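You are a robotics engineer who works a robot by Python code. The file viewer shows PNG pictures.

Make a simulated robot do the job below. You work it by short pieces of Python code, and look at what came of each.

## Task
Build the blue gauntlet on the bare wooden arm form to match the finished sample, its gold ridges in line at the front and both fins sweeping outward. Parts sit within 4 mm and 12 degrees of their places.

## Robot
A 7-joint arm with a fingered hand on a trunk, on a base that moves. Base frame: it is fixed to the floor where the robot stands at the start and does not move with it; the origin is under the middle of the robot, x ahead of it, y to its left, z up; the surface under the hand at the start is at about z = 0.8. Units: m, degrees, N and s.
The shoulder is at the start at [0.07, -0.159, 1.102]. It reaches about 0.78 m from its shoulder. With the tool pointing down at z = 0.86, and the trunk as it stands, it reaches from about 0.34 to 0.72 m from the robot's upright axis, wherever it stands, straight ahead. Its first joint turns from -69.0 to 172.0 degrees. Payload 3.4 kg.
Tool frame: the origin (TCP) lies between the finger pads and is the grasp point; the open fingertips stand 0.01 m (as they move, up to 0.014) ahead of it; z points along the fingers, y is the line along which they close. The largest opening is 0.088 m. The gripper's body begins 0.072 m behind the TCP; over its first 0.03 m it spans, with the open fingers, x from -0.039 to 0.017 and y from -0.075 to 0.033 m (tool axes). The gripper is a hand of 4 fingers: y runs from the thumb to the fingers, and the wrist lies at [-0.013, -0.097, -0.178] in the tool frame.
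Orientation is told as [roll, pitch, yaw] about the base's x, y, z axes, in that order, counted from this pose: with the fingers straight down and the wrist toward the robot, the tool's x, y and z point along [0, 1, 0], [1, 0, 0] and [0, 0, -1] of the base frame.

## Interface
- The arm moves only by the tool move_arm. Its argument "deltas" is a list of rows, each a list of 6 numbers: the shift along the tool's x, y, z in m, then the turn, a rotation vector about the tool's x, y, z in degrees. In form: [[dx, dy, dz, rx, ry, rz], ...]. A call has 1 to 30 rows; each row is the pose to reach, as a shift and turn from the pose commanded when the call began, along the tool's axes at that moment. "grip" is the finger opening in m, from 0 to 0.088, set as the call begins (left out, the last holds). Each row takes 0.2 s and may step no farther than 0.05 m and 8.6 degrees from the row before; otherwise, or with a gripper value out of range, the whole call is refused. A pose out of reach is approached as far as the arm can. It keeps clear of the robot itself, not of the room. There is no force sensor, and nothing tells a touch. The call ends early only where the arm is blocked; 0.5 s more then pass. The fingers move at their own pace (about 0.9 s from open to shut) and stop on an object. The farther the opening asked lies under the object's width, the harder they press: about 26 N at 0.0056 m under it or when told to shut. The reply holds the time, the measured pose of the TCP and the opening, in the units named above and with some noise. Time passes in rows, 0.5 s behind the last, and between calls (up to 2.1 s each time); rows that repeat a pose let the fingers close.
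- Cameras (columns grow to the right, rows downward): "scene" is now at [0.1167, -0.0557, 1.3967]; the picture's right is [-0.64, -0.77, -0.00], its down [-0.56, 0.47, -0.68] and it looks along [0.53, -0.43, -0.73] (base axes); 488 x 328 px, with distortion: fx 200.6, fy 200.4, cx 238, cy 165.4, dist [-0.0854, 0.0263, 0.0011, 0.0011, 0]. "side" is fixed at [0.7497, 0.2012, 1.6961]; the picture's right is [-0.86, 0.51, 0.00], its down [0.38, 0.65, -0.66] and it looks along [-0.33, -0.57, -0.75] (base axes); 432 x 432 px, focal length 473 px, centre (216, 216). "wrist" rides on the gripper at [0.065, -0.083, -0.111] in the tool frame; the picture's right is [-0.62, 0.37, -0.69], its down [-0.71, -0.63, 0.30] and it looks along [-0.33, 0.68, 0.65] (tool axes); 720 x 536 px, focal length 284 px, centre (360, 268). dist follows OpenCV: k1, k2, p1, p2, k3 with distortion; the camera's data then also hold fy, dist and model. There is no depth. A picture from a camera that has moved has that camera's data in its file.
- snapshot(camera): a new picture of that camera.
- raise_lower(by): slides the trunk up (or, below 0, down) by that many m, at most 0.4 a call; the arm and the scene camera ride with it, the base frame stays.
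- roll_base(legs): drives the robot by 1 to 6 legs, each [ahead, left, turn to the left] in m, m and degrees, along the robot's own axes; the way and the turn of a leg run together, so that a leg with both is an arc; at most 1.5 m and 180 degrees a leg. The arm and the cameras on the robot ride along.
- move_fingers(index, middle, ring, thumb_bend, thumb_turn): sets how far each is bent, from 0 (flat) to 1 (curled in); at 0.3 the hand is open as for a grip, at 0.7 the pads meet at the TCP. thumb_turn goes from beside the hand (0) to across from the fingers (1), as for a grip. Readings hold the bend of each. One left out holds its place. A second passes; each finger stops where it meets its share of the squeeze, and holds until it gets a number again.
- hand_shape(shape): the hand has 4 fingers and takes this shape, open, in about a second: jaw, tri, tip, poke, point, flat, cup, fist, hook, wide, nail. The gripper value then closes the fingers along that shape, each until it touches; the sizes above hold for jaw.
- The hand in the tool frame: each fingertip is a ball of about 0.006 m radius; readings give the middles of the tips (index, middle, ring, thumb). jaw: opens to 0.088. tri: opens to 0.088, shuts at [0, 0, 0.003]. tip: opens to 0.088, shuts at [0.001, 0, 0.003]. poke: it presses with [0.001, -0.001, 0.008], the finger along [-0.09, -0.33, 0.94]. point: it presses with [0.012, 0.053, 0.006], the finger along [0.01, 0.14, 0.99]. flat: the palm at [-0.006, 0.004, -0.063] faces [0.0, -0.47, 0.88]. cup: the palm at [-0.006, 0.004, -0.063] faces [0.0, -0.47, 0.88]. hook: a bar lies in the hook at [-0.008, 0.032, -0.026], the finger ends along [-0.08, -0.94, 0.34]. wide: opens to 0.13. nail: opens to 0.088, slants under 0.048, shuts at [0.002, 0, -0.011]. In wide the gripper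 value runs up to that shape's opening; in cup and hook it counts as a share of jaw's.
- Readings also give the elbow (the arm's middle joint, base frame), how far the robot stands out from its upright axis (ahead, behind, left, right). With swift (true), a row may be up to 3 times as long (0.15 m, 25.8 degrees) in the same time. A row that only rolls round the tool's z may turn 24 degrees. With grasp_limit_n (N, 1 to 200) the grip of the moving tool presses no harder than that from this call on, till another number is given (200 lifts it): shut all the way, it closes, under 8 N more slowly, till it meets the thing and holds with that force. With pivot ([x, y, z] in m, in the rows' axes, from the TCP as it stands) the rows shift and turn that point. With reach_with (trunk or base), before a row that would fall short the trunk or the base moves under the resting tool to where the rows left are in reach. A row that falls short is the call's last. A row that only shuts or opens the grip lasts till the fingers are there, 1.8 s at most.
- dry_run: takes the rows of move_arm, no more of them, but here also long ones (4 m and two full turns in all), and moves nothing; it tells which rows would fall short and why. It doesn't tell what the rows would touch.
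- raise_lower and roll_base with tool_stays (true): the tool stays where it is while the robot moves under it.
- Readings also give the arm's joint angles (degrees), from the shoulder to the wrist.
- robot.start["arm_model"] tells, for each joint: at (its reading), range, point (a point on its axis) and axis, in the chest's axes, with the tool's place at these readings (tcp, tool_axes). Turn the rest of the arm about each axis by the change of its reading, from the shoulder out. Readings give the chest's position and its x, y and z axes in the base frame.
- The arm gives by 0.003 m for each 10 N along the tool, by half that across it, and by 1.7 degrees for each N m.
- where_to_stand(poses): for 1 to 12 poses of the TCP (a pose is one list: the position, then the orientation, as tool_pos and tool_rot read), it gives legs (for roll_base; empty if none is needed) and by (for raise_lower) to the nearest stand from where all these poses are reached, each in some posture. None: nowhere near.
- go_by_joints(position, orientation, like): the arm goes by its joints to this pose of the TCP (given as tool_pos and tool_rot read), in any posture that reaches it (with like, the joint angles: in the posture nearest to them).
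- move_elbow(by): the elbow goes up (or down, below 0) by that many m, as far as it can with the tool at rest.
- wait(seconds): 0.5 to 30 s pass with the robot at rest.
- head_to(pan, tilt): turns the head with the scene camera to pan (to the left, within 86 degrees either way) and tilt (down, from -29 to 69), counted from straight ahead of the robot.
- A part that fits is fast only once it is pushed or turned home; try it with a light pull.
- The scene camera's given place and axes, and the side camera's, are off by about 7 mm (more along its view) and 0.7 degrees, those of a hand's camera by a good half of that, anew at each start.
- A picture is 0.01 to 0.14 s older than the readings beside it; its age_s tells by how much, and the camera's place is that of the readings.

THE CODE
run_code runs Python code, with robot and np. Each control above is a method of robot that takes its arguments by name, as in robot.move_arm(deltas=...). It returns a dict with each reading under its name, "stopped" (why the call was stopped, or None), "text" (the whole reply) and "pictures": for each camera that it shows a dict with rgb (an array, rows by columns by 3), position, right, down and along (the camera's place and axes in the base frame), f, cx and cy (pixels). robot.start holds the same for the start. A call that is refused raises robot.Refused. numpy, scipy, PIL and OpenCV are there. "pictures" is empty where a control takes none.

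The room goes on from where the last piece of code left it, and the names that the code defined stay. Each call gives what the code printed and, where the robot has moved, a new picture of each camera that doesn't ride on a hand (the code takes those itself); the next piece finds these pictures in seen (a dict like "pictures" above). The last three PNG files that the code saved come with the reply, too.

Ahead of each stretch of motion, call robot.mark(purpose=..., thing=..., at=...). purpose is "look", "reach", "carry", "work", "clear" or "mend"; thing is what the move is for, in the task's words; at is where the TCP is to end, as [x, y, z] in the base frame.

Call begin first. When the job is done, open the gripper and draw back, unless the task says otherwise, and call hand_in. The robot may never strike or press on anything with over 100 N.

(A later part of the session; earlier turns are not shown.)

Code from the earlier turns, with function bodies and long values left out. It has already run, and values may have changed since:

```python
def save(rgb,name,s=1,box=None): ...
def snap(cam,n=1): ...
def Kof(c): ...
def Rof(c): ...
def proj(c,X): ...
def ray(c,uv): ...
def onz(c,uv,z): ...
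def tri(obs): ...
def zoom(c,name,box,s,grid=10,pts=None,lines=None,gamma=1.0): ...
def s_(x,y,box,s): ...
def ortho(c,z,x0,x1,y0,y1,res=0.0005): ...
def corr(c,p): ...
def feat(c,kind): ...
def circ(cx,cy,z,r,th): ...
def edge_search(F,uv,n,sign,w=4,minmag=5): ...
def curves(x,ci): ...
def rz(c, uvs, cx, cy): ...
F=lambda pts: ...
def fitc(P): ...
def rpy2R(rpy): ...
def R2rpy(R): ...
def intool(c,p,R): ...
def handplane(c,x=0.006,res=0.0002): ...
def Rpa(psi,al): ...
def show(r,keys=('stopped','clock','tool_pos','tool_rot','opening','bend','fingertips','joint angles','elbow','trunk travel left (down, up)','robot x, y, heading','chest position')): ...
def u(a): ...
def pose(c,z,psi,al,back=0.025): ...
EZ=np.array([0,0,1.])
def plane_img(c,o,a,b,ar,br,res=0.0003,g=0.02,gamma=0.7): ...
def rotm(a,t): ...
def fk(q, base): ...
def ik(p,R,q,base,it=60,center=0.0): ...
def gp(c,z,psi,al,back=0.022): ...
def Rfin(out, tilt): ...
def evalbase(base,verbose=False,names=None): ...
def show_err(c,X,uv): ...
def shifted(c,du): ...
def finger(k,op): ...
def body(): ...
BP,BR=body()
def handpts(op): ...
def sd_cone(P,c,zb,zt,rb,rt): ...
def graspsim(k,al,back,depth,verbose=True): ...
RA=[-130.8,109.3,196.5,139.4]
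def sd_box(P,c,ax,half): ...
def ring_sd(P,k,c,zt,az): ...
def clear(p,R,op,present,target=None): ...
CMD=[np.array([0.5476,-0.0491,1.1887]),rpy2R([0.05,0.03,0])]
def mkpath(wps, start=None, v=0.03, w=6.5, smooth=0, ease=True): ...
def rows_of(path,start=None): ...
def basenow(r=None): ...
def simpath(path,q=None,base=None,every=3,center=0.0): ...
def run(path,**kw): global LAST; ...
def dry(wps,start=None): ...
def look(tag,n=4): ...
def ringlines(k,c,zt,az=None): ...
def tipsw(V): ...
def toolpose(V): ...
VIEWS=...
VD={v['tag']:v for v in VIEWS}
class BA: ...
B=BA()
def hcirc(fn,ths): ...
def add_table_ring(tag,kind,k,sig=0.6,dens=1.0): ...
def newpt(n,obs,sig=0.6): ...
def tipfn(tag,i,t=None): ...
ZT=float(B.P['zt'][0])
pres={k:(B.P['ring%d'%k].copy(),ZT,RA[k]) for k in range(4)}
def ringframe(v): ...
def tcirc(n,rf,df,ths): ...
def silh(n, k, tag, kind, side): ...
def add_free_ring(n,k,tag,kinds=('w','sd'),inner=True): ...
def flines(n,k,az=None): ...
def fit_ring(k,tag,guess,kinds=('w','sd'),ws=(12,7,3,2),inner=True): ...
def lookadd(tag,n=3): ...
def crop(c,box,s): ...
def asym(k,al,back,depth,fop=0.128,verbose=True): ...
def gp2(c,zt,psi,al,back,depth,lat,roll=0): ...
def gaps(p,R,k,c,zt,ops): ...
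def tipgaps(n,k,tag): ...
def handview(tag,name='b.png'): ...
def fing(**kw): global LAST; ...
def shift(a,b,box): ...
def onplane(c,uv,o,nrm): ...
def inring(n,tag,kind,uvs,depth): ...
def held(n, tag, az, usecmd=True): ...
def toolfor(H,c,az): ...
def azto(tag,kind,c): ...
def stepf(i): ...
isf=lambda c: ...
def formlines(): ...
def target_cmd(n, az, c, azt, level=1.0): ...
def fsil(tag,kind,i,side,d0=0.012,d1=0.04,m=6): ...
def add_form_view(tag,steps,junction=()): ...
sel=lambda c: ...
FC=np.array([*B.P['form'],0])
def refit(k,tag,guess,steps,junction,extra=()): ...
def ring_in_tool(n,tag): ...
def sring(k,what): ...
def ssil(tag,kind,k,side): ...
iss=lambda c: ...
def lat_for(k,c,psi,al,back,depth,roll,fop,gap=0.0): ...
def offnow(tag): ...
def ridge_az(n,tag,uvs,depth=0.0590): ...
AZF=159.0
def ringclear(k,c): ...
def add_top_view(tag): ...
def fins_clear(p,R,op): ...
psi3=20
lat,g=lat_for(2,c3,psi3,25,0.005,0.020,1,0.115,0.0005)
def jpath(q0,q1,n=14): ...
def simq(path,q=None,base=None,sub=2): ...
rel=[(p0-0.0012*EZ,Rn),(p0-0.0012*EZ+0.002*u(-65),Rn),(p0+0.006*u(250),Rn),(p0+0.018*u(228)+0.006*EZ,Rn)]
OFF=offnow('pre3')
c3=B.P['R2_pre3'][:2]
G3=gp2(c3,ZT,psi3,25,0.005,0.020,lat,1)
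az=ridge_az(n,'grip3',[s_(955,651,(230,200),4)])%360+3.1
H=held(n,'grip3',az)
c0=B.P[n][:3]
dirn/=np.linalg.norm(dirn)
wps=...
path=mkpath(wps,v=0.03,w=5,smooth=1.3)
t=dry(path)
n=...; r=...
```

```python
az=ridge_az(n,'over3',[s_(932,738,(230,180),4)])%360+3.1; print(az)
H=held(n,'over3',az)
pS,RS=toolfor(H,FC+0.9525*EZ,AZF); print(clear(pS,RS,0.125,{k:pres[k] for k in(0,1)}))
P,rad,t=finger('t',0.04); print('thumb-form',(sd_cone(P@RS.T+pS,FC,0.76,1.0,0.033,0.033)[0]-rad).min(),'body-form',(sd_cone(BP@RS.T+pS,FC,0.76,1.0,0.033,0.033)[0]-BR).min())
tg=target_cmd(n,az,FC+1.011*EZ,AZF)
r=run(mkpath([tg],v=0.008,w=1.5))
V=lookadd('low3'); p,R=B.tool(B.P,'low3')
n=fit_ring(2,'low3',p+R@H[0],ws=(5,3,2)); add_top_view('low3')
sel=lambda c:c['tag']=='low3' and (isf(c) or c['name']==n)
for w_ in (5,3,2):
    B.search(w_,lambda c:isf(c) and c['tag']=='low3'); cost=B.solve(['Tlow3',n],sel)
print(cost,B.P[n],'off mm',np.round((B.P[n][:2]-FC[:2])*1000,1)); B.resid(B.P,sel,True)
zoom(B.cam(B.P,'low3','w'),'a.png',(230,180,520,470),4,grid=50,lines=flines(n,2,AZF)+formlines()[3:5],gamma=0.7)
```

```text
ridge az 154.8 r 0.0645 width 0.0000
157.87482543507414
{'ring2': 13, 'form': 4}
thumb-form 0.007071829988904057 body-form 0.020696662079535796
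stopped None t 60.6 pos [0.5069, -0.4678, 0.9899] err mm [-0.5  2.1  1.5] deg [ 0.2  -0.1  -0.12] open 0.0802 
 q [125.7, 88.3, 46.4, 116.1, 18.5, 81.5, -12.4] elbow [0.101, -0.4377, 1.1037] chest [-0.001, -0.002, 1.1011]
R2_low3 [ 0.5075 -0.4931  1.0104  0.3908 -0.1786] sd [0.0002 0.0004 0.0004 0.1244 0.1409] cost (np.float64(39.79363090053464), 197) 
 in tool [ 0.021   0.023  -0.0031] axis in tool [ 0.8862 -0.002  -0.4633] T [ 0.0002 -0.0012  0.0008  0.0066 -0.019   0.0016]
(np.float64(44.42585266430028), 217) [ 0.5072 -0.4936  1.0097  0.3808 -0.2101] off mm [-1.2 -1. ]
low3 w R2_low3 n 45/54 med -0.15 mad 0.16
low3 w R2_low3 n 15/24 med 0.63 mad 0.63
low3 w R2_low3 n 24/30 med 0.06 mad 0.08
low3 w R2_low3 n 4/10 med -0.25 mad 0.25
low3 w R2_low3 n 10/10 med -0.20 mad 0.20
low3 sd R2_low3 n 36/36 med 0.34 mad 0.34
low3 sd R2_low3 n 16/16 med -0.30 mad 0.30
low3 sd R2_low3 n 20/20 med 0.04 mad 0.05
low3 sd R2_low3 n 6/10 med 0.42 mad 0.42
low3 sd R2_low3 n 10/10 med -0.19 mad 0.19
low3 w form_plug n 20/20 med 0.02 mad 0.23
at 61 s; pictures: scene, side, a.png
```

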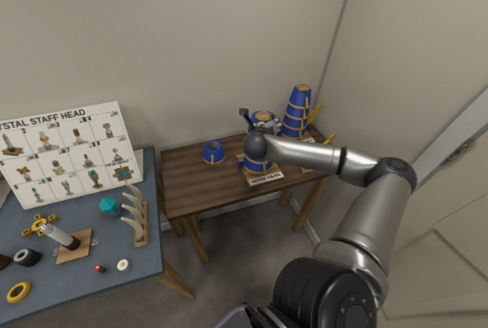

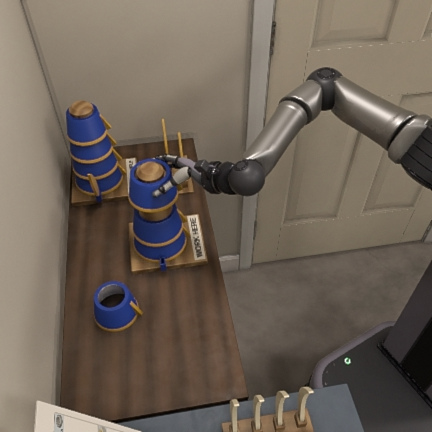

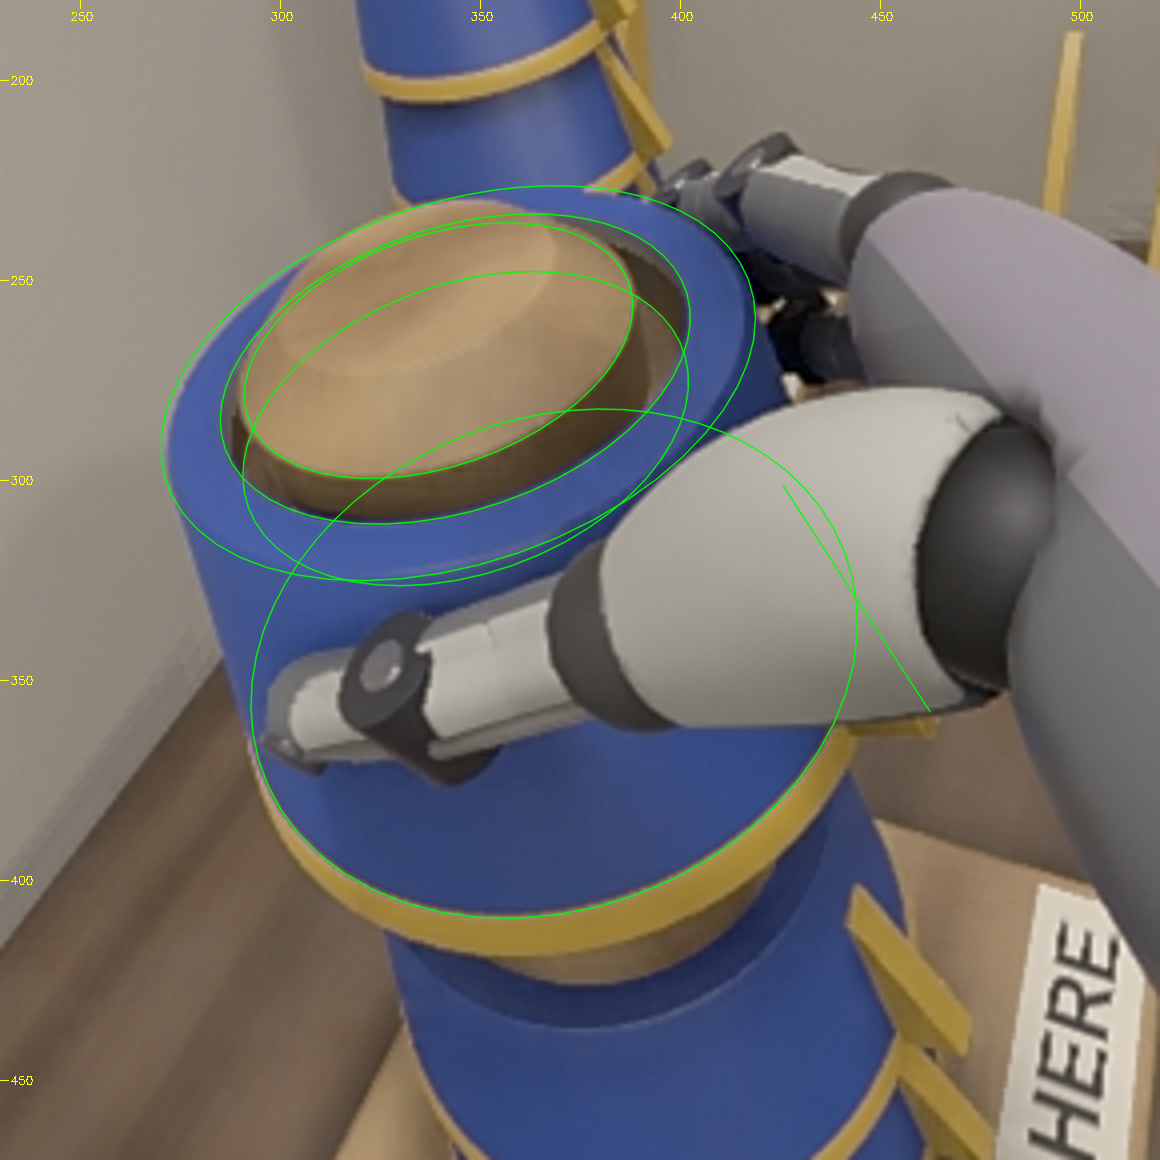

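```python
def bandshift(t0,t1,n):
    # shift (px) of the ring's blue/gold edge in the wrist picture between two views
    k=int(n[1]); cam=B.cam(B.P,t0,'w'); a0=azto(t0,'w',B.P[n])
    X,Xt,Xo=tcirc(n,lambda P:P['shape'][2]-k*P['shape'][4],lambda P:P['shape'][3],a0+np.linspace(-1.1,0.4,30))(B.P)
    uv=proj(cam,X); t=proj(cam,Xt)-uv; nn=np.stack([t[:,1],-t[:,0]],1); nn/=np.linalg.norm(nn,axis=1)[:,None]; nn*=np.sign(((proj(cam,Xo)-uv)*nn).sum(1))[:,None]
    d=[edge_search(feat(VD[t]['w'],'blue'),uv,nn,-1,w=7,minmag=8) for t in(t0,t1)]; return float(np.nanmedian(np.abs(d[1]-d[0])))
h0=ring_in_tool(n,'low3'); n0=n; d=FC[:2]-B.P[n][:2]
p1=CMD[0]+np.r_[d*0.9,-0.0015]
r=run([(p1,CMD[1]),(p1-0.003*EZ,CMD[1]),(p1-0.008*EZ,CMD[1]),(p1-0.014*EZ,CMD[1])])
V=lookadd('low3c',2); s_px=bandshift('low3','low3c',n0); p,R=B.tool(B.P,'low3c'); p=p+B.P['Tlow3'][:3]; zc=(p+R@h0[0])[2]; print('shift px',s_px,'z',zc)
if s_px<1.0 and zc<0.9975:
    r=run(mkpath([(CMD[0]-(zc-0.9530+0.0015)*EZ,CMD[1])],v=0.010))
    V=lookadd('seat3'); p,R=B.tool(B.P,'seat3'); print('shift px',bandshift('low3','seat3',n0))
    n=refit(2,'seat3',p+R@h0[0],[(3,0.04)],())
tag=VIEWS[-1]['tag']
zoom(B.cam(B.P,tag,'w'),'a.png',(180,100,520,520),3,grid=50,gamma=0.7)
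zoom(B.cam(B.P,tag,'sd'),'b.png',(60,90,230,290),6,gamma=0.8)
```

```text
stopped None t 62.0 pos [0.5067, -0.4679, 0.9734] err mm [-1.8  1.1  0.5] deg [ 0.2  -0.1  -0.02] open 0.0802 
 q [124.0, 87.2, 44.7, 115.4, 17.2, 80.5, -9.0] elbow [0.1115, -0.4379, 1.1034] chest [-0.001, -0.002, 1.1011]
shift px 0.18965620465268274 z 0.9930847298602187
stopped None t 63.6 pos [0.5075, -0.4675, 0.9339] err mm [-1.   1.5  2.6] deg [ 0.11 -0.07 -0.02] open 0.0802 
 q [119.4, 84.2, 40.8, 113.3, 13.9, 78.4, -0.7] elbow [0.1236, -0.4347, 1.1062] chest [-0.0009, -0.002, 1.1011]
shift px 0.18760865451547803
R2_seat3 [ 0.5093 -0.4913  0.9549 -0.252  -0.3862] sd [0.0002 0.0004 0.0004 0.1687 0.1471] cost (np.float64(18.73874169807537), 140) 
 in tool [ 0.0216  0.0225 -0.0036] axis in tool [ 0.8832 -0.0095 -0.469 ] T [ 0.0014 -0.0009  0.0004 -0.0118 -0.0072  0.011 ]
(np.float64(31.94659170263185), 160) ring [ 0.5087 -0.4924  0.9538 -0.0522 -0.3933] off mm [0.4 0.2] T [ 0.0006 -0.0016 -0.0002 -0.0044 -0.0238  0.004 ]
at 64 s; pictures: scene, side, a.png, b.png
```

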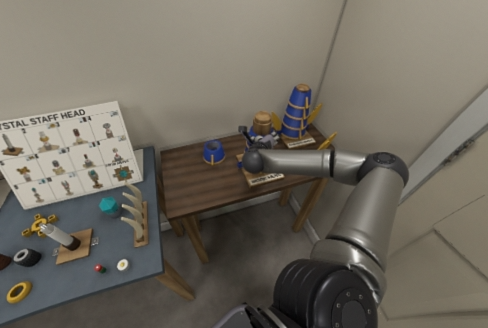

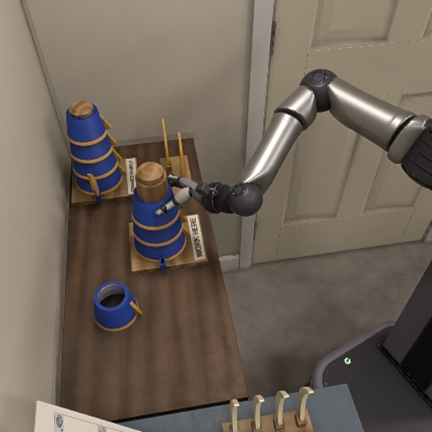

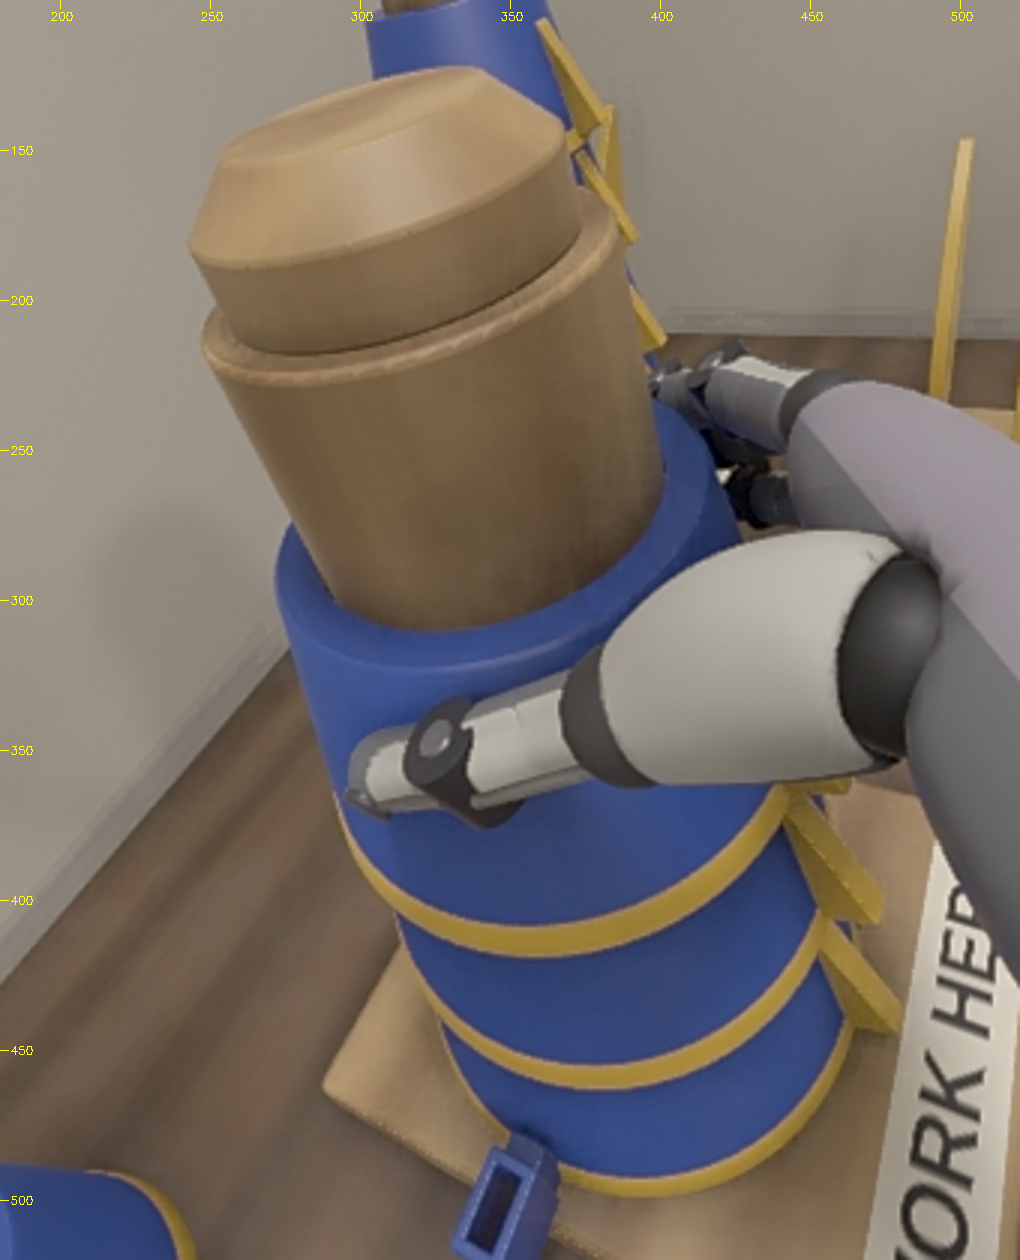

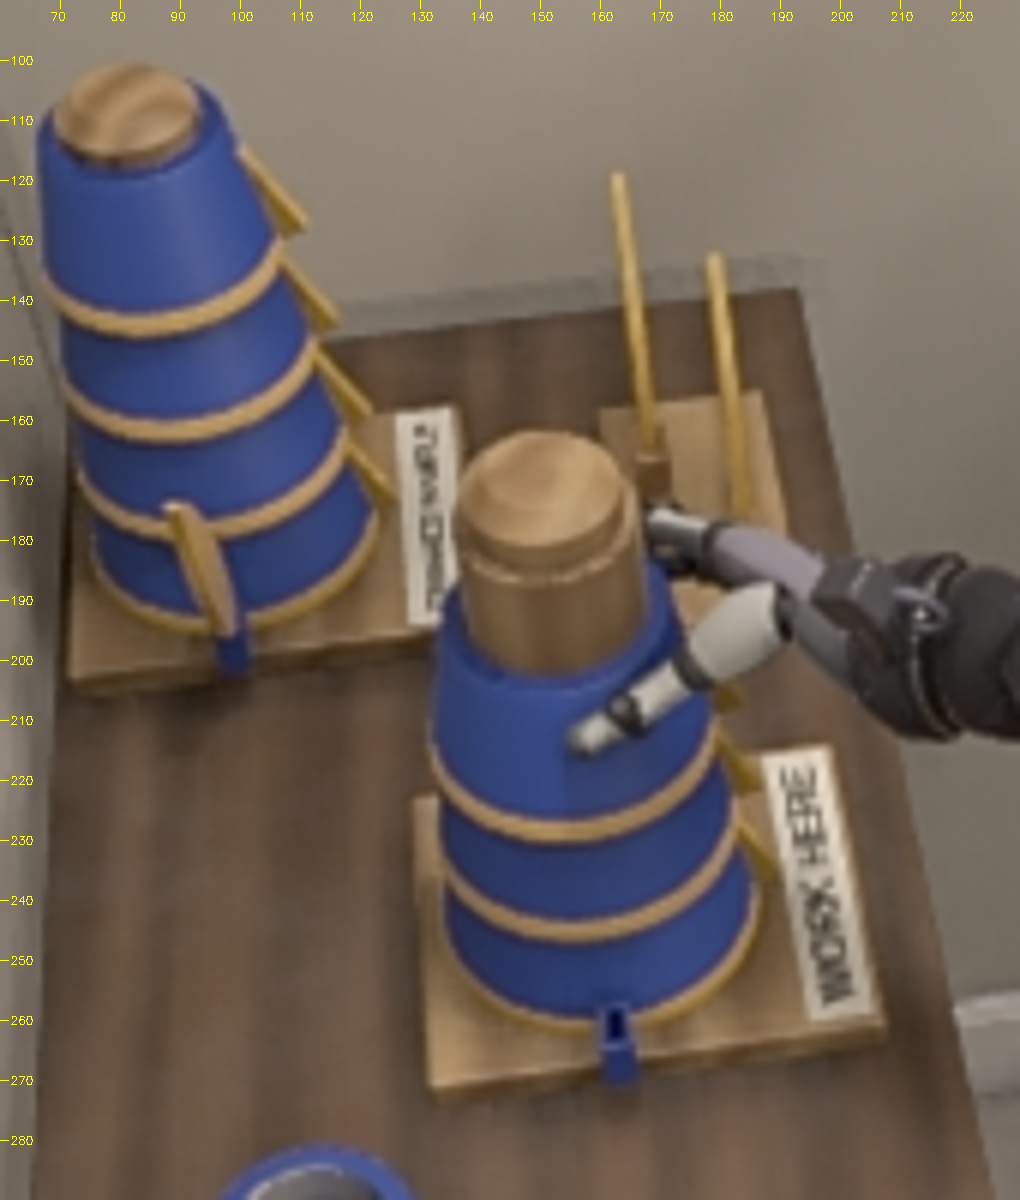

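```python
pres[2]=(FC[:2].copy(),0.953,159.0); c4=B.P['ring3']; psi4=-8
for fop in (0.115,0.105,0.095):
    for back in (0.002,0.006): print(fop,end=' '); asym(3,25,back,0.02,fop)
lat4,g=lat_for(3,c4,psi4,25,0.005,0.020,1,0.105,0.0005); G4=gp2(c4,ZT,psi4,25,0.005,0.020,lat4,1); print(lat4,g,clear(*G4,0.105,pres))
pre4=(G4[0]-0.036*u(psi4)+0.03*EZ-0.004*u(psi4+90),G4[1])
p0=CMD[0].copy(); Rn=CMD[1]; ps=-16
rel=[(p0-0.001*EZ,Rn),(p0-0.001*EZ+0.002*u(ps-90),Rn),(p0+0.006*u(ps+225),Rn),(p0+0.018*u(ps+203)+0.004*EZ,Rn)]
ret=(p0+0.075*u(ps+183)+0.012*EZ,Rn); w=(np.array([0.46,-0.345,0.935]),Rpa(-10,25))
path=mkpath([ret,w,pre4],start=rel[-1],smooth=1.5,v=0.03)
print(len(path),simq(rel+path+[G4])); simpath(rel+path+[G4],every=4)
for p,R in rel+path: print(np.round(p,3),clear(p,R,0.128,pres))
print(dry(rel+path+[G4]))
```

```text
0.115 k3 al25 back0.002 dep0.020 lat0.0183  i -0.0000 z-11 t2.5 a7 | m -0.0001 z-27 t3.0 a7 | r 0.0007 z-39 t3.0 a14 | t 0.0500 z-25 t3.0 a15 | palm 0.018 form 0.023
0.115 k3 al25 back0.006 dep0.020 lat0.0195  i -0.0002 z-13 t2.9 a8 | m -0.0002 z-27 t3.0 a12 | r 0.0013 z-39 t3.0 a20 | t 0.0480 z-25 t3.0 a15 | palm 0.022 form 0.027
0.105 k3 al25 back0.002 dep0.020 lat0.0123  i 0.0002 z-12 t2.5 a9 | m -0.0002 z-28 t3.0 a8 | r -0.0001 z-40 t3.0 a15 | t 0.0610 z-23 t2.9 a13 | palm 0.019 form 0.023
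0.105 k3 al25 back0.006 dep0.020 lat0.0130  i 0.0001 z-15 t2.9 a9 | m -0.0001 z-28 t3.0 a12 | r 0.0007 z-40 t3.0 a19 | t 0.0600 z-24 t3.0 a13 | palm 0.022 form 0.027
0.095 k3 al25 back0.002 dep0.020 lat0.0060  i 0.0009 z-14 t2.6 a13 | m 0.0002 z-29 t3.0 a13 | r -0.0002 z-41 t3.0 a19 | t 0.0740 z-20 t2.6 a10 | palm 0.019 form 0.024
0.095 k3 al25 back0.006 dep0.020 lat0.0070  i 0.0003 z-16 t2.9 a11 | m -0.0002 z-29 t3.0 a13 | r 0.0001 z-41 t3.0 a21 | t 0.0710 z-23 t2.9 a12 | palm 0.023 form 0.028
0.012000000000000057 {'i': (np.float64(0.9), -15, np.float64(2.8)), 'm': (np.float64(0.4), -29, np.float64(3.0)), 'r': (np.float64(0.9), -41, np.float64(3.0)), 't': (np.float64(18.0), -14, np.float64(1.8))} {'ring4': 0, 'ridge4': 22, 'table': 20}
14 (array([85.2517, 35.2892, 46.0002, 63.6486, 23.0834, 61.5622, 23.7687]), 10, np.float64(0.0), 18)
0 [ 0.508 -0.469  0.93 ] [119.  83.  40. 112.  14.  78.   0.] err 0.000 marg 31 elbow [ 0.12 -0.44  1.11] wrist [ 0.38 -0.33  1.  ]
4 [ 0.477 -0.467  0.937] [121.  92.  41. 119.  10.  80.  -5.] err 0.000 marg 24 elbow [ 0.09 -0.44  1.09] wrist [ 0.35 -0.33  1.01]
8 [ 0.451 -0.385  0.938] [120.  89.  38. 134.   7.  92.   2.] err 0.000 marg 10 elbow [ 0.1  -0.44  1.09] wrist [ 0.31 -0.26  1.  ]
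12 [ 0.525 -0.352  0.899] [110.  64.  39. 118.  14.  88.  19.] err 0.000 marg 26 elbow [ 0.21 -0.4   1.13] wrist [ 0.38 -0.23  0.96]
16 [ 0.624 -0.364  0.842] [95. 46. 44. 86. 20. 72. 24.] err 0.000 marg 43 elbow [ 0.28 -0.35  1.1 ] wrist [ 0.47 -0.24  0.91]
18 [ 0.673 -0.366  0.805] [85. 35. 46. 64. 23. 62. 24.] err 0.000 marg 53 elbow [ 0.31 -0.3   1.06] wrist [ 0.52 -0.25  0.87]
[ 0.508 -0.469  0.93 ] {'ring2': 12, 'ring3': -1, 'ridge3': 18, 'form': 6}
[ 0.508 -0.471  0.93 ] {'ring2': 13, 'ring3': 1, 'ridge3': 18, 'form': 8}
[ 0.503 -0.472  0.931] {'ring2': 17, 'ring3': 5, 'ridge3': 22, 'form': 12}
[ 0.491 -0.471  0.935] {'ring2': 26, 'ring3': 13, 'ridge3': 35, 'form': 20}
[ 0.477 -0.467  0.937] {'ring2': 35, 'ring3': 21, 'form': 28}
[ 0.457 -0.454  0.94 ] {'ring3': 34}
[ 0.446 -0.435  0.941] {'ring3': 39}
[ 0.445 -0.412  0.94 ] {'ridge3': 39}
[ 0.451 -0.385  0.938] {'ridge3': 37}
[ 0.462 -0.364  0.933] {}
[ 0.478 -0.353  0.924] {'ring3': 37}
[ 0.5   -0.35   0.913] {'ring2': 31, 'ring3': 27, 'form': 38}
[ 0.525 -0.352  0.899] {'ring1': 37, 'ring2': 19, 'ring3': 15, 'form': 26}
[ 0.549 -0.355  0.884] {'ring1': 23, 'ring2': 12, 'ring3': 13, 'form': 23}
[ 0.574 -0.358  0.87 ] {'ring1': 18, 'ring2': 14, 'ring3': 21, 'form': 27}
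[ 0.599 -0.361  0.856] {'ring1': 25, 'sock1': 33, 'ring2': 21, 'ring3': 33, 'form': 32}
[ 0.624 -0.364  0.842] {'ring1': 36, 'sock1': 28, 'ring2': 33}
[ 0.636 -0.365  0.835] {'sock1': 30, 'ring2': 39}
every row is in reach
fingertips at the last pose, as now bent (base frame): [[0.655, -0.431, 0.814], [0.651, -0.432, 0.8], [0.644, -0.428, 0.789], [0.683, -0.34, 0.81]]
at 64 s; pictures: scene, side
```

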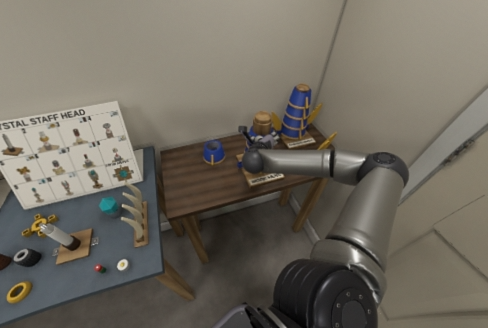

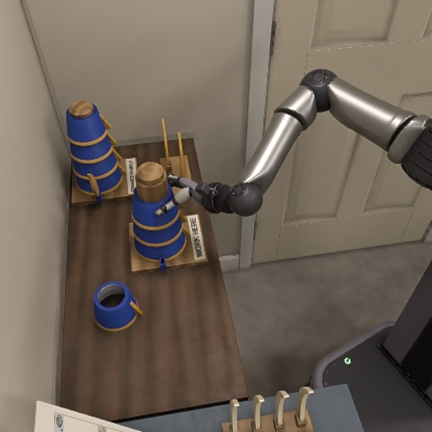

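```python
w=(np.array([0.468,-0.328,0.935]),Rpa(-10,25))
path=mkpath([ret,w,pre4],start=rel[-1],smooth=1.5,v=0.03)
print(simq(rel+path+[G4]),[min(clear(p,R,0.107,pres).values(),default=99) for p,R in path[2:]])
robot.mark(purpose='clear',thing='third blue ring',at=[float(a) for a in path[1][0]])
r=run(rel+path[:2],grip=0.13)
V=lookadd('ret3')
robot.mark(purpose='reach',thing='smallest blue ring',at=[float(a) for a in G4[0]])
r=run(path[2:],grip=0.105); show(r,('shape','opening','fingertips'))
V=lookadd('pre4')
n=fit_ring(2,'ret3',[FC[0],FC[1],0.953],ws=(6,3,2))
zoom(B.cam(B.P,'ret3','w'),'b.png',(150,130,520,536),3,grid=50,lines=flines(n,2,AZF),gamma=0.7)
n=fit_ring(3,'pre4',[*c4,ZT],ws=(8,4,2)); print(c4)
zoom(B.cam(B.P,'pre4','w'),'a.png',(150,130,560,536),3,grid=50,lines=flines(n,3,RA[3]),gamma=0.7)
```

```text
(array([85.1603, 35.361 , 46.2153, 63.6486, 22.968 , 61.601 , 23.6648]), 10, np.float64(0.0), 18) [29, 29, 37, 99, 99, 99, 36, 32, 32, 33, 30, 27]
stopped None t 65.5 pos [0.456, -0.4504, 0.9428] err mm [-0.4  2.3  2.7] deg [ 0.07 -0.24 -0.12] open 0.1297 
 q [119.1, 97.0, 44.1, 126.4, 7.8, 84.0, -6.9] elbow [0.0688, -0.4393, 1.0803] chest [-0.0, -0.0014, 1.1041]
stopped None t 68.4 pos [0.637, -0.3642, 0.8361] err mm [0.7 1.2 0.8] deg [ 0.19 -0.03 -0.08] open 0.1053 
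 q [92.5, 45.4, 46.9, 82.6, 19.2, 70.4, 22.5] elbow [0.2811, -0.3433, 1.0907] chest [0.0008, -0.0016, 1.0997]
shape wide
opening 0.1053
fingertips [[0.0048, 0.0566, -0.0031], [-0.009, 0.0592, -0.0032], [-0.0231, 0.0595, -0.0051], [0.0006, -0.059, -0.0024]]
R2_ret3 [ 0.5084 -0.4915  0.9544 -1.0735 -0.3299] sd [0.0002 0.0004 0.0004 0.1941 0.1687] cost (np.float64(28.46888580724987), 154) 
 in tool [0.0374 0.0246 0.048 ] axis in tool [ 0.8844 -0.0226 -0.4661] T [ 0.002  -0.0011  0.0004 -0.0198 -0.0115  0.0074]
R3_pre4 [ 0.6757 -0.378   0.827   0.4725  0.5609] sd [0.0001 0.0003 0.0004 0.1571 0.1583] cost (np.float64(38.959059299269335), 205) 
 in tool [0.0069 0.0075 0.038 ] axis in tool [ 0.9113 -0.0123 -0.4115] T [ 0.0024 -0.0008  0.0005 -0.0154 -0.0374  0.0003]
[ 0.6758 -0.379 ]
at 68 s; pictures: scene, side, b.png, a.png
```

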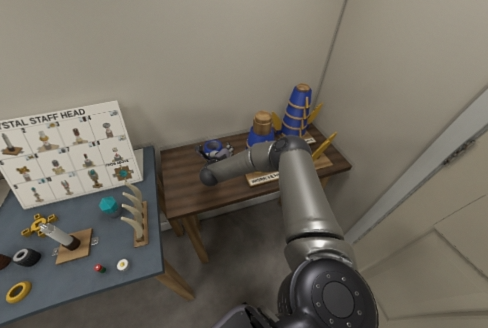

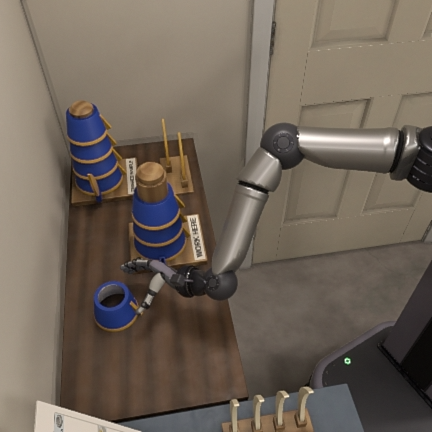

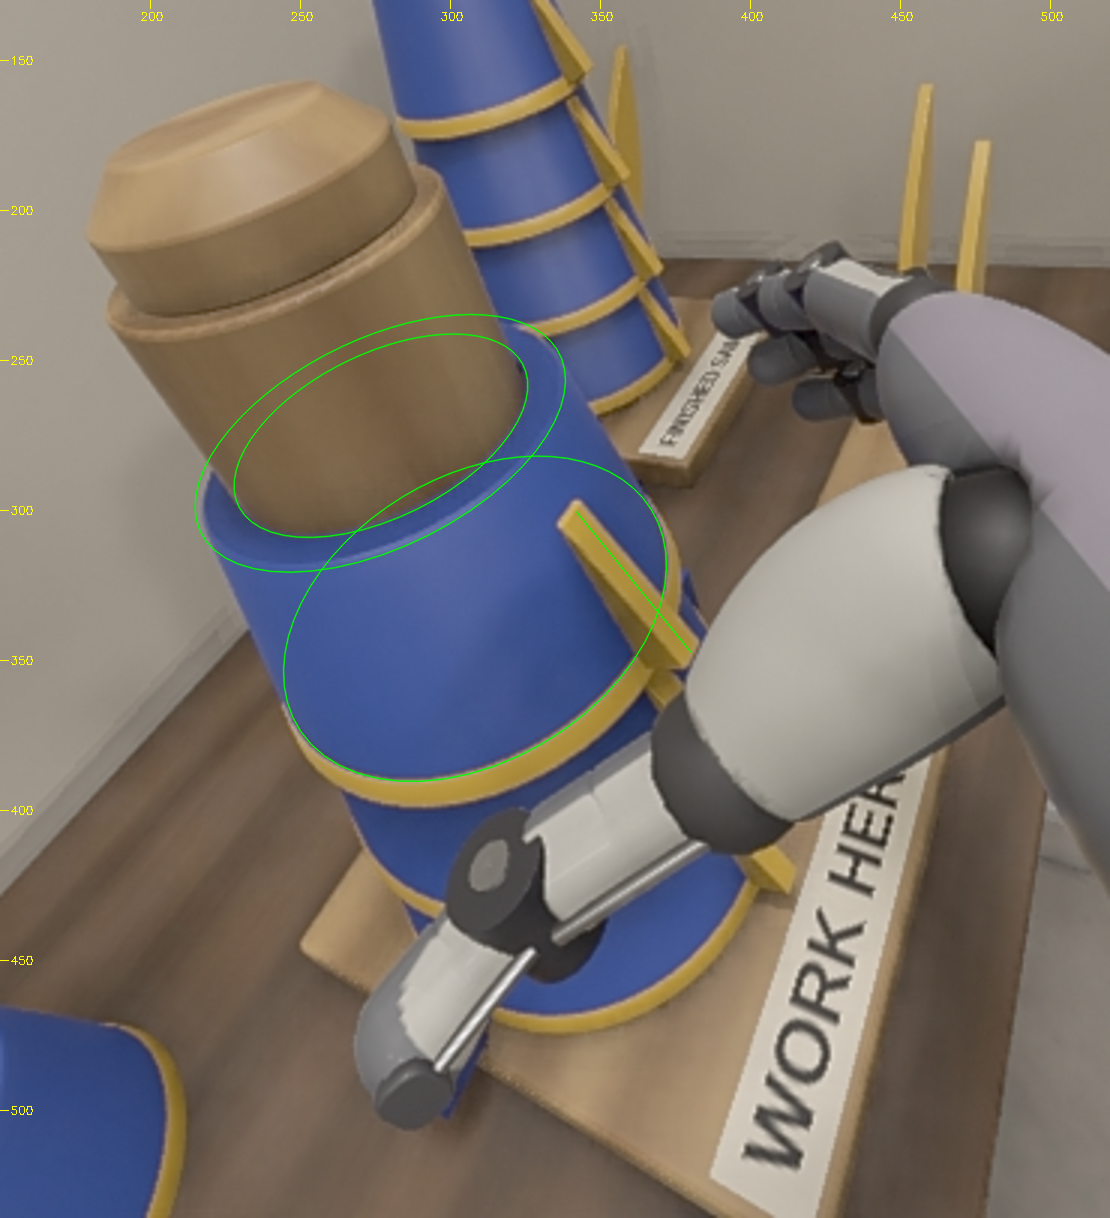

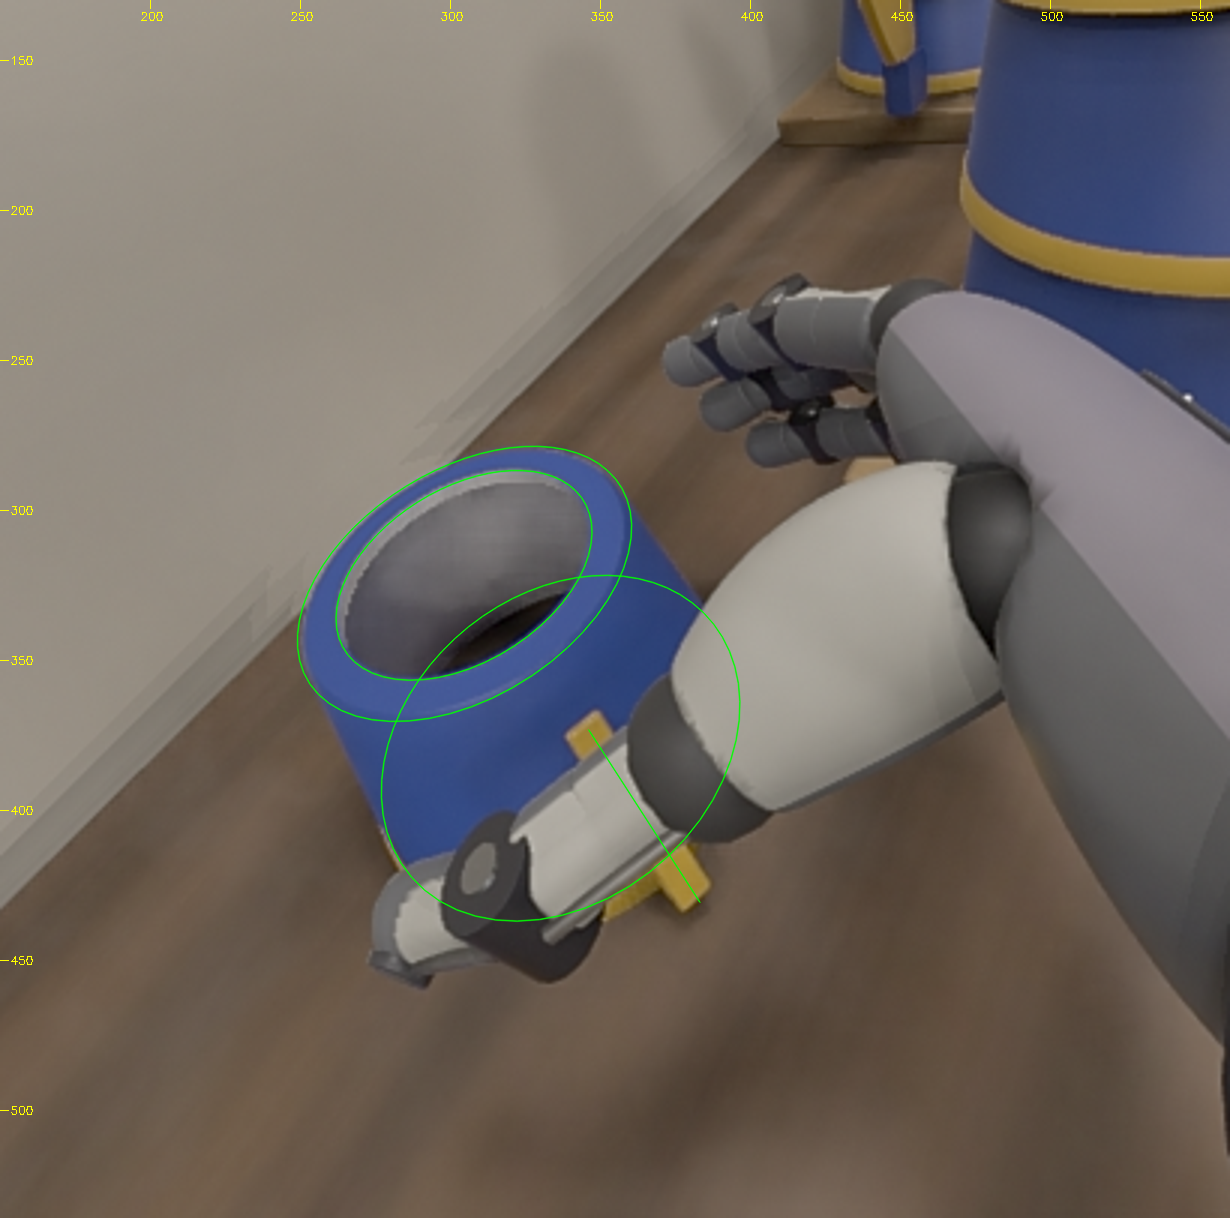

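```python
OFF=offnow('pre4'); print(OFF); c4=B.P['R3_pre4'][:2]
G4=gp2(c4,ZT+0.001,psi4,25,0.005,0.020,lat4-0.001,1)
path=mkpath([(G4[0]-OFF-0.012*u(psi4)+0.008*EZ-0.003*u(psi4+90),G4[1]),(G4[0]-OFF,G4[1])],v=0.013,smooth=0.7)
r=run(path)
r=fing(thumb_bend=0.8,thumb_turn=0.97)
V=lookadd('grip4')
n=fit_ring(3,'grip4',[*(c4-0.007*u(psi4+90)[:2]),ZT],ws=(14,8,4,2)); tipgaps(n,3,'grip4')
zoom(B.cam(B.P,'grip4','w'),'a.png',(230,200,520,470),4,grid=50,lines=flines(n,3,139),gamma=0.7); handview('grip4')
```

```text
[0.0034 0.0001 0.0015]
stopped None t 69.8 pos [0.667, -0.3652, 0.8056] err mm [-1.8  1.3  0.8] deg [ 0.19 -0.03 -0.08] open 0.1053 
 q [85.4, 37.3, 48.0, 66.9, 21.3, 63.7, 23.2] elbow [0.3026, -0.3099, 1.0622] chest [0.001, -0.0015, 1.0997]
stopped None
clock 71.1
tool_pos [0.6669, -0.3649, 0.8059]
opening 0.0714
bend [0.2, 0.2, 0.2, 0.33, 0.99]
fingertips [[0.0048, 0.0633, -0.0062], [-0.0094, 0.0634, -0.0042], [-0.0233, 0.0632, -0.0067], [0.0027, -0.0226, 0.0058]]
R3_grip4 [ 0.675  -0.3871  0.8258 -0.1351 -0.2006] sd [0.0001 0.0003 0.0004 0.129  0.1493] cost (np.float64(41.76591447813264), 215) 
 in tool [ 0.0219  0.0201 -0.0008] axis in tool [ 0.9044 -0.0217 -0.4261] T [ 0.0016 -0.001   0.0007 -0.0002  0.0048  0.0101]
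  depth 14.1 gap 5.8 az 246
  depth 27.8 gap 4.6 az 240
  depth 39.3 gap 5.7 az 231
  depth 19.2 gap 3.5 az 84
at 71 s; pictures: scene, side, a.png, b.png
```

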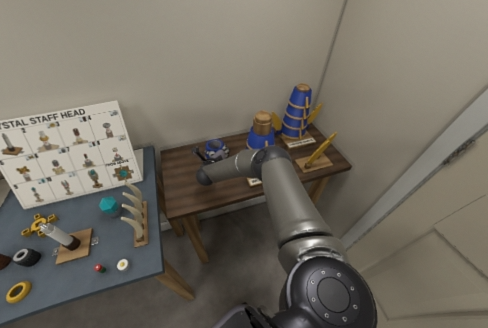

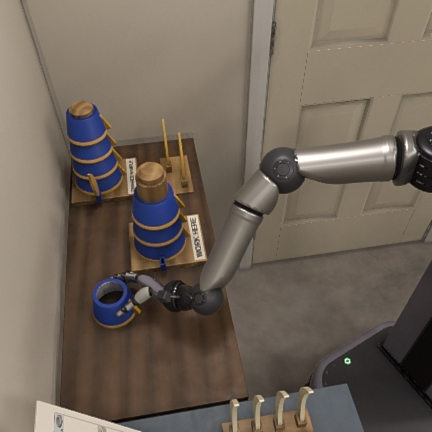

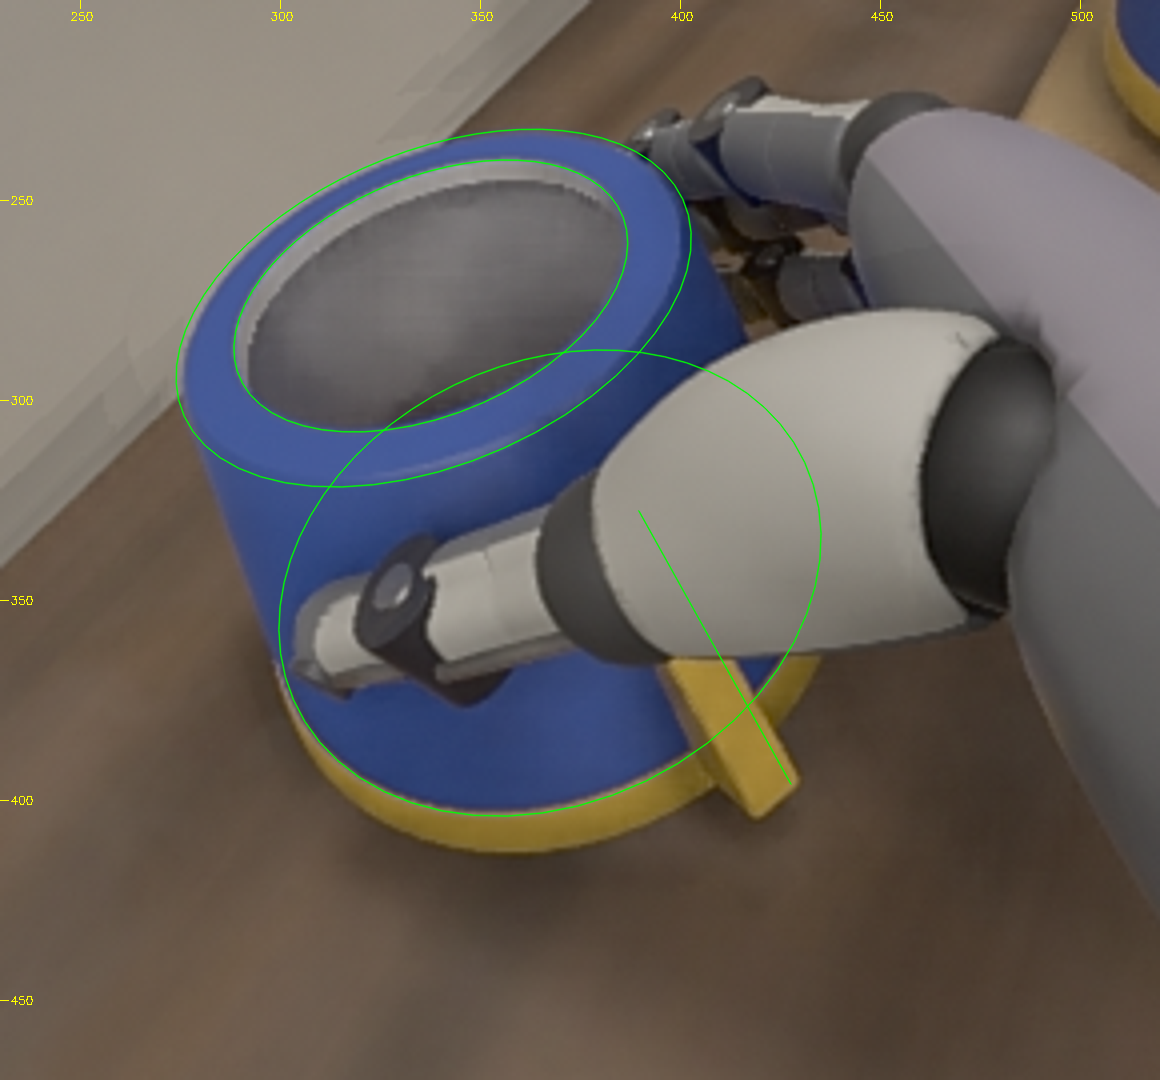

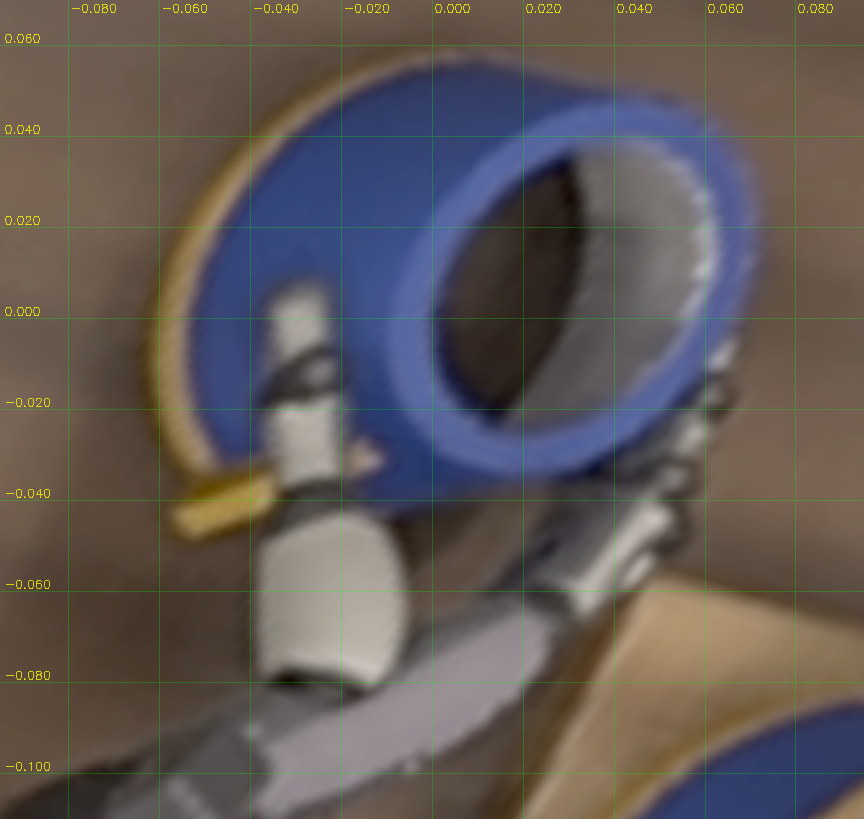

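```python
az=ridge_az(n,'grip4',[s_(757,820,(230,200),4),s_(799,783,(230,200),4)])%360
H=held(n,'grip4',az); c0=B.P[n][:3]; dirn=(c0-FC)*[1,1,0]; dirn/=np.linalg.norm(dirn)
wps=[toolfor(H,c0+0.05*EZ,az),toolfor(H,FC+0.185*dirn+1.02*EZ,az+6),toolfor(H,FC+0.125*dirn+1.106*EZ,az+12),toolfor(H,FC+1.11*EZ,AZF),toolfor(H,FC+1.036*EZ,AZF)]
path=mkpath(wps,v=0.03,w=5,smooth=1.3); print(len(path)); simpath(path,every=4)
rc=[ringclear(3,p+R@H[0]) for p,R in path]; hc=[min(clear(p,R,0.115,{k:pres[k] for k in(0,1,2)}).values(),default=99) for p,R in path]; print(rc); print(hc)
t=dry(path); print(t)
if t.startswith('every row') and min(rc)>=7 and min(hc)>=12:
    robot.mark(purpose='carry',thing='smallest blue ring',at=[float(a) for a in toolfor(H,FC+1.006*EZ,AZF)[0]])
    r=run(path); show(r,('opening','fingertips'))
    V=lookadd('over4'); p,R=B.tool(B.P,'over4')
    n=fit_ring(3,'over4',p+R@H[0],ws=(10,5,3,2)); tipgaps(n,3,'over4')
    print('off',B.P[n][:2]-FC[:2],'cmd off',offnow('over4'))
    zoom(B.cam(B.P,'over4','w'),'a.png',(230,180,520,470),4,grid=50,lines=flines(n,3,AZF)+formlines()[4:5],gamma=0.7)
    zoom(B.cam(B.P,'over4','sd'),'b.png',(110,140,220,270),8,lines=flines(n,3,AZF),gamma=0.8)
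```

```text
ridge az 136.5 r 0.0587 width 0.0074
18
0 [ 0.669 -0.366  0.82 ] [87. 39. 48. 69. 22. 64. 22.] err 0.000 marg 51 elbow [ 0.3  -0.32  1.07] wrist [ 0.52 -0.25  0.89]
4 [ 0.662 -0.37   0.938] [106.  50.  48.  86.  25.  66.   8.] err 0.000 marg 48 elbow [ 0.26 -0.36  1.14] wrist [ 0.51 -0.26  1.  ]
8 [ 0.629 -0.39   1.046] [125.  65.  48.  99.  30.  64. -12.] err 0.000 marg 44 elbow [ 0.19 -0.4   1.16] wrist [ 0.46 -0.3   1.11]
12 [ 0.546 -0.443  1.088] [142.  94.  50. 111.  36.  58. -45.] err 0.000 marg 28 elbow [ 0.09 -0.44  1.09] wrist [ 0.37 -0.38  1.15]
16 [ 0.495 -0.475  1.031] [141. 113.  52. 115.  37.  49. -63.] err 0.000 marg 28 elbow [ 0.03 -0.42  1.02] wrist [ 0.31 -0.42  1.1 ]
17 [ 0.495 -0.475  1.016] [141. 114.  50. 115.  34.  47. -62.] err 0.000 marg 29 elbow [ 0.02 -0.42  1.02] wrist [ 0.31 -0.42  1.08]
[100, 100, 98, 99, 99, 100, 94, 87, 71, 57, 43, 27, 21, 21, 19, 16, 12, 9]
[36, 99, 99, 99, 99, 99, 99, 99, 99, 99, 99, 99, 99, 99, 99, 31, 16, 12]
every row is in reach
fingertips at the last pose, as now bent (base frame): [[0.506, -0.535, 1.023], [0.502, -0.537, 1.009], [0.494, -0.538, 0.998], [0.495, -0.449, 1.017]]
stopped None t 75.3 pos [0.4921, -0.4742, 1.0179] err mm [-2.9  0.6  1.6] deg [-0.11 -0.16 -0.1 ] open 0.0709 
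 q [134.4, 112.6, 53.9, 115.4, 33.5, 45.3, -57.7] elbow [0.0204, -0.4247, 1.0308] chest [0.0005, -0.0024, 1.1026]
opening 0.0709
fingertips [[0.0051, 0.0641, -0.0051], [-0.0098, 0.0659, -0.0046], [-0.0238, 0.065, -0.0069], [-0.0012, -0.0211, 0.005]]
R3_over4 [ 0.5081 -0.4943  1.0359 -2.1046 -0.1708] sd [0.0002 0.0004 0.0004 0.1373 0.1451] cost (np.float64(47.236321727338925), 214) 
 in tool [0.0202 0.0218 0.    ] axis in tool [ 0.9064 -0.0545 -0.4188] T [ 0.0019 -0.0009  0.0003 -0.0201  0.0068  0.0085]
  depth 13.9 gap 4.3 az 269
  depth 27.7 gap 4.7 az 263
  depth 39.4 gap 4.8 az 253
  depth 19.2 gap 4.6 az 110
off [-0.0002 -0.0017] cmd off [-0.0006 -0.0001  0.0017]
at 75 s; pictures: scene, side, a.png, b.png
```

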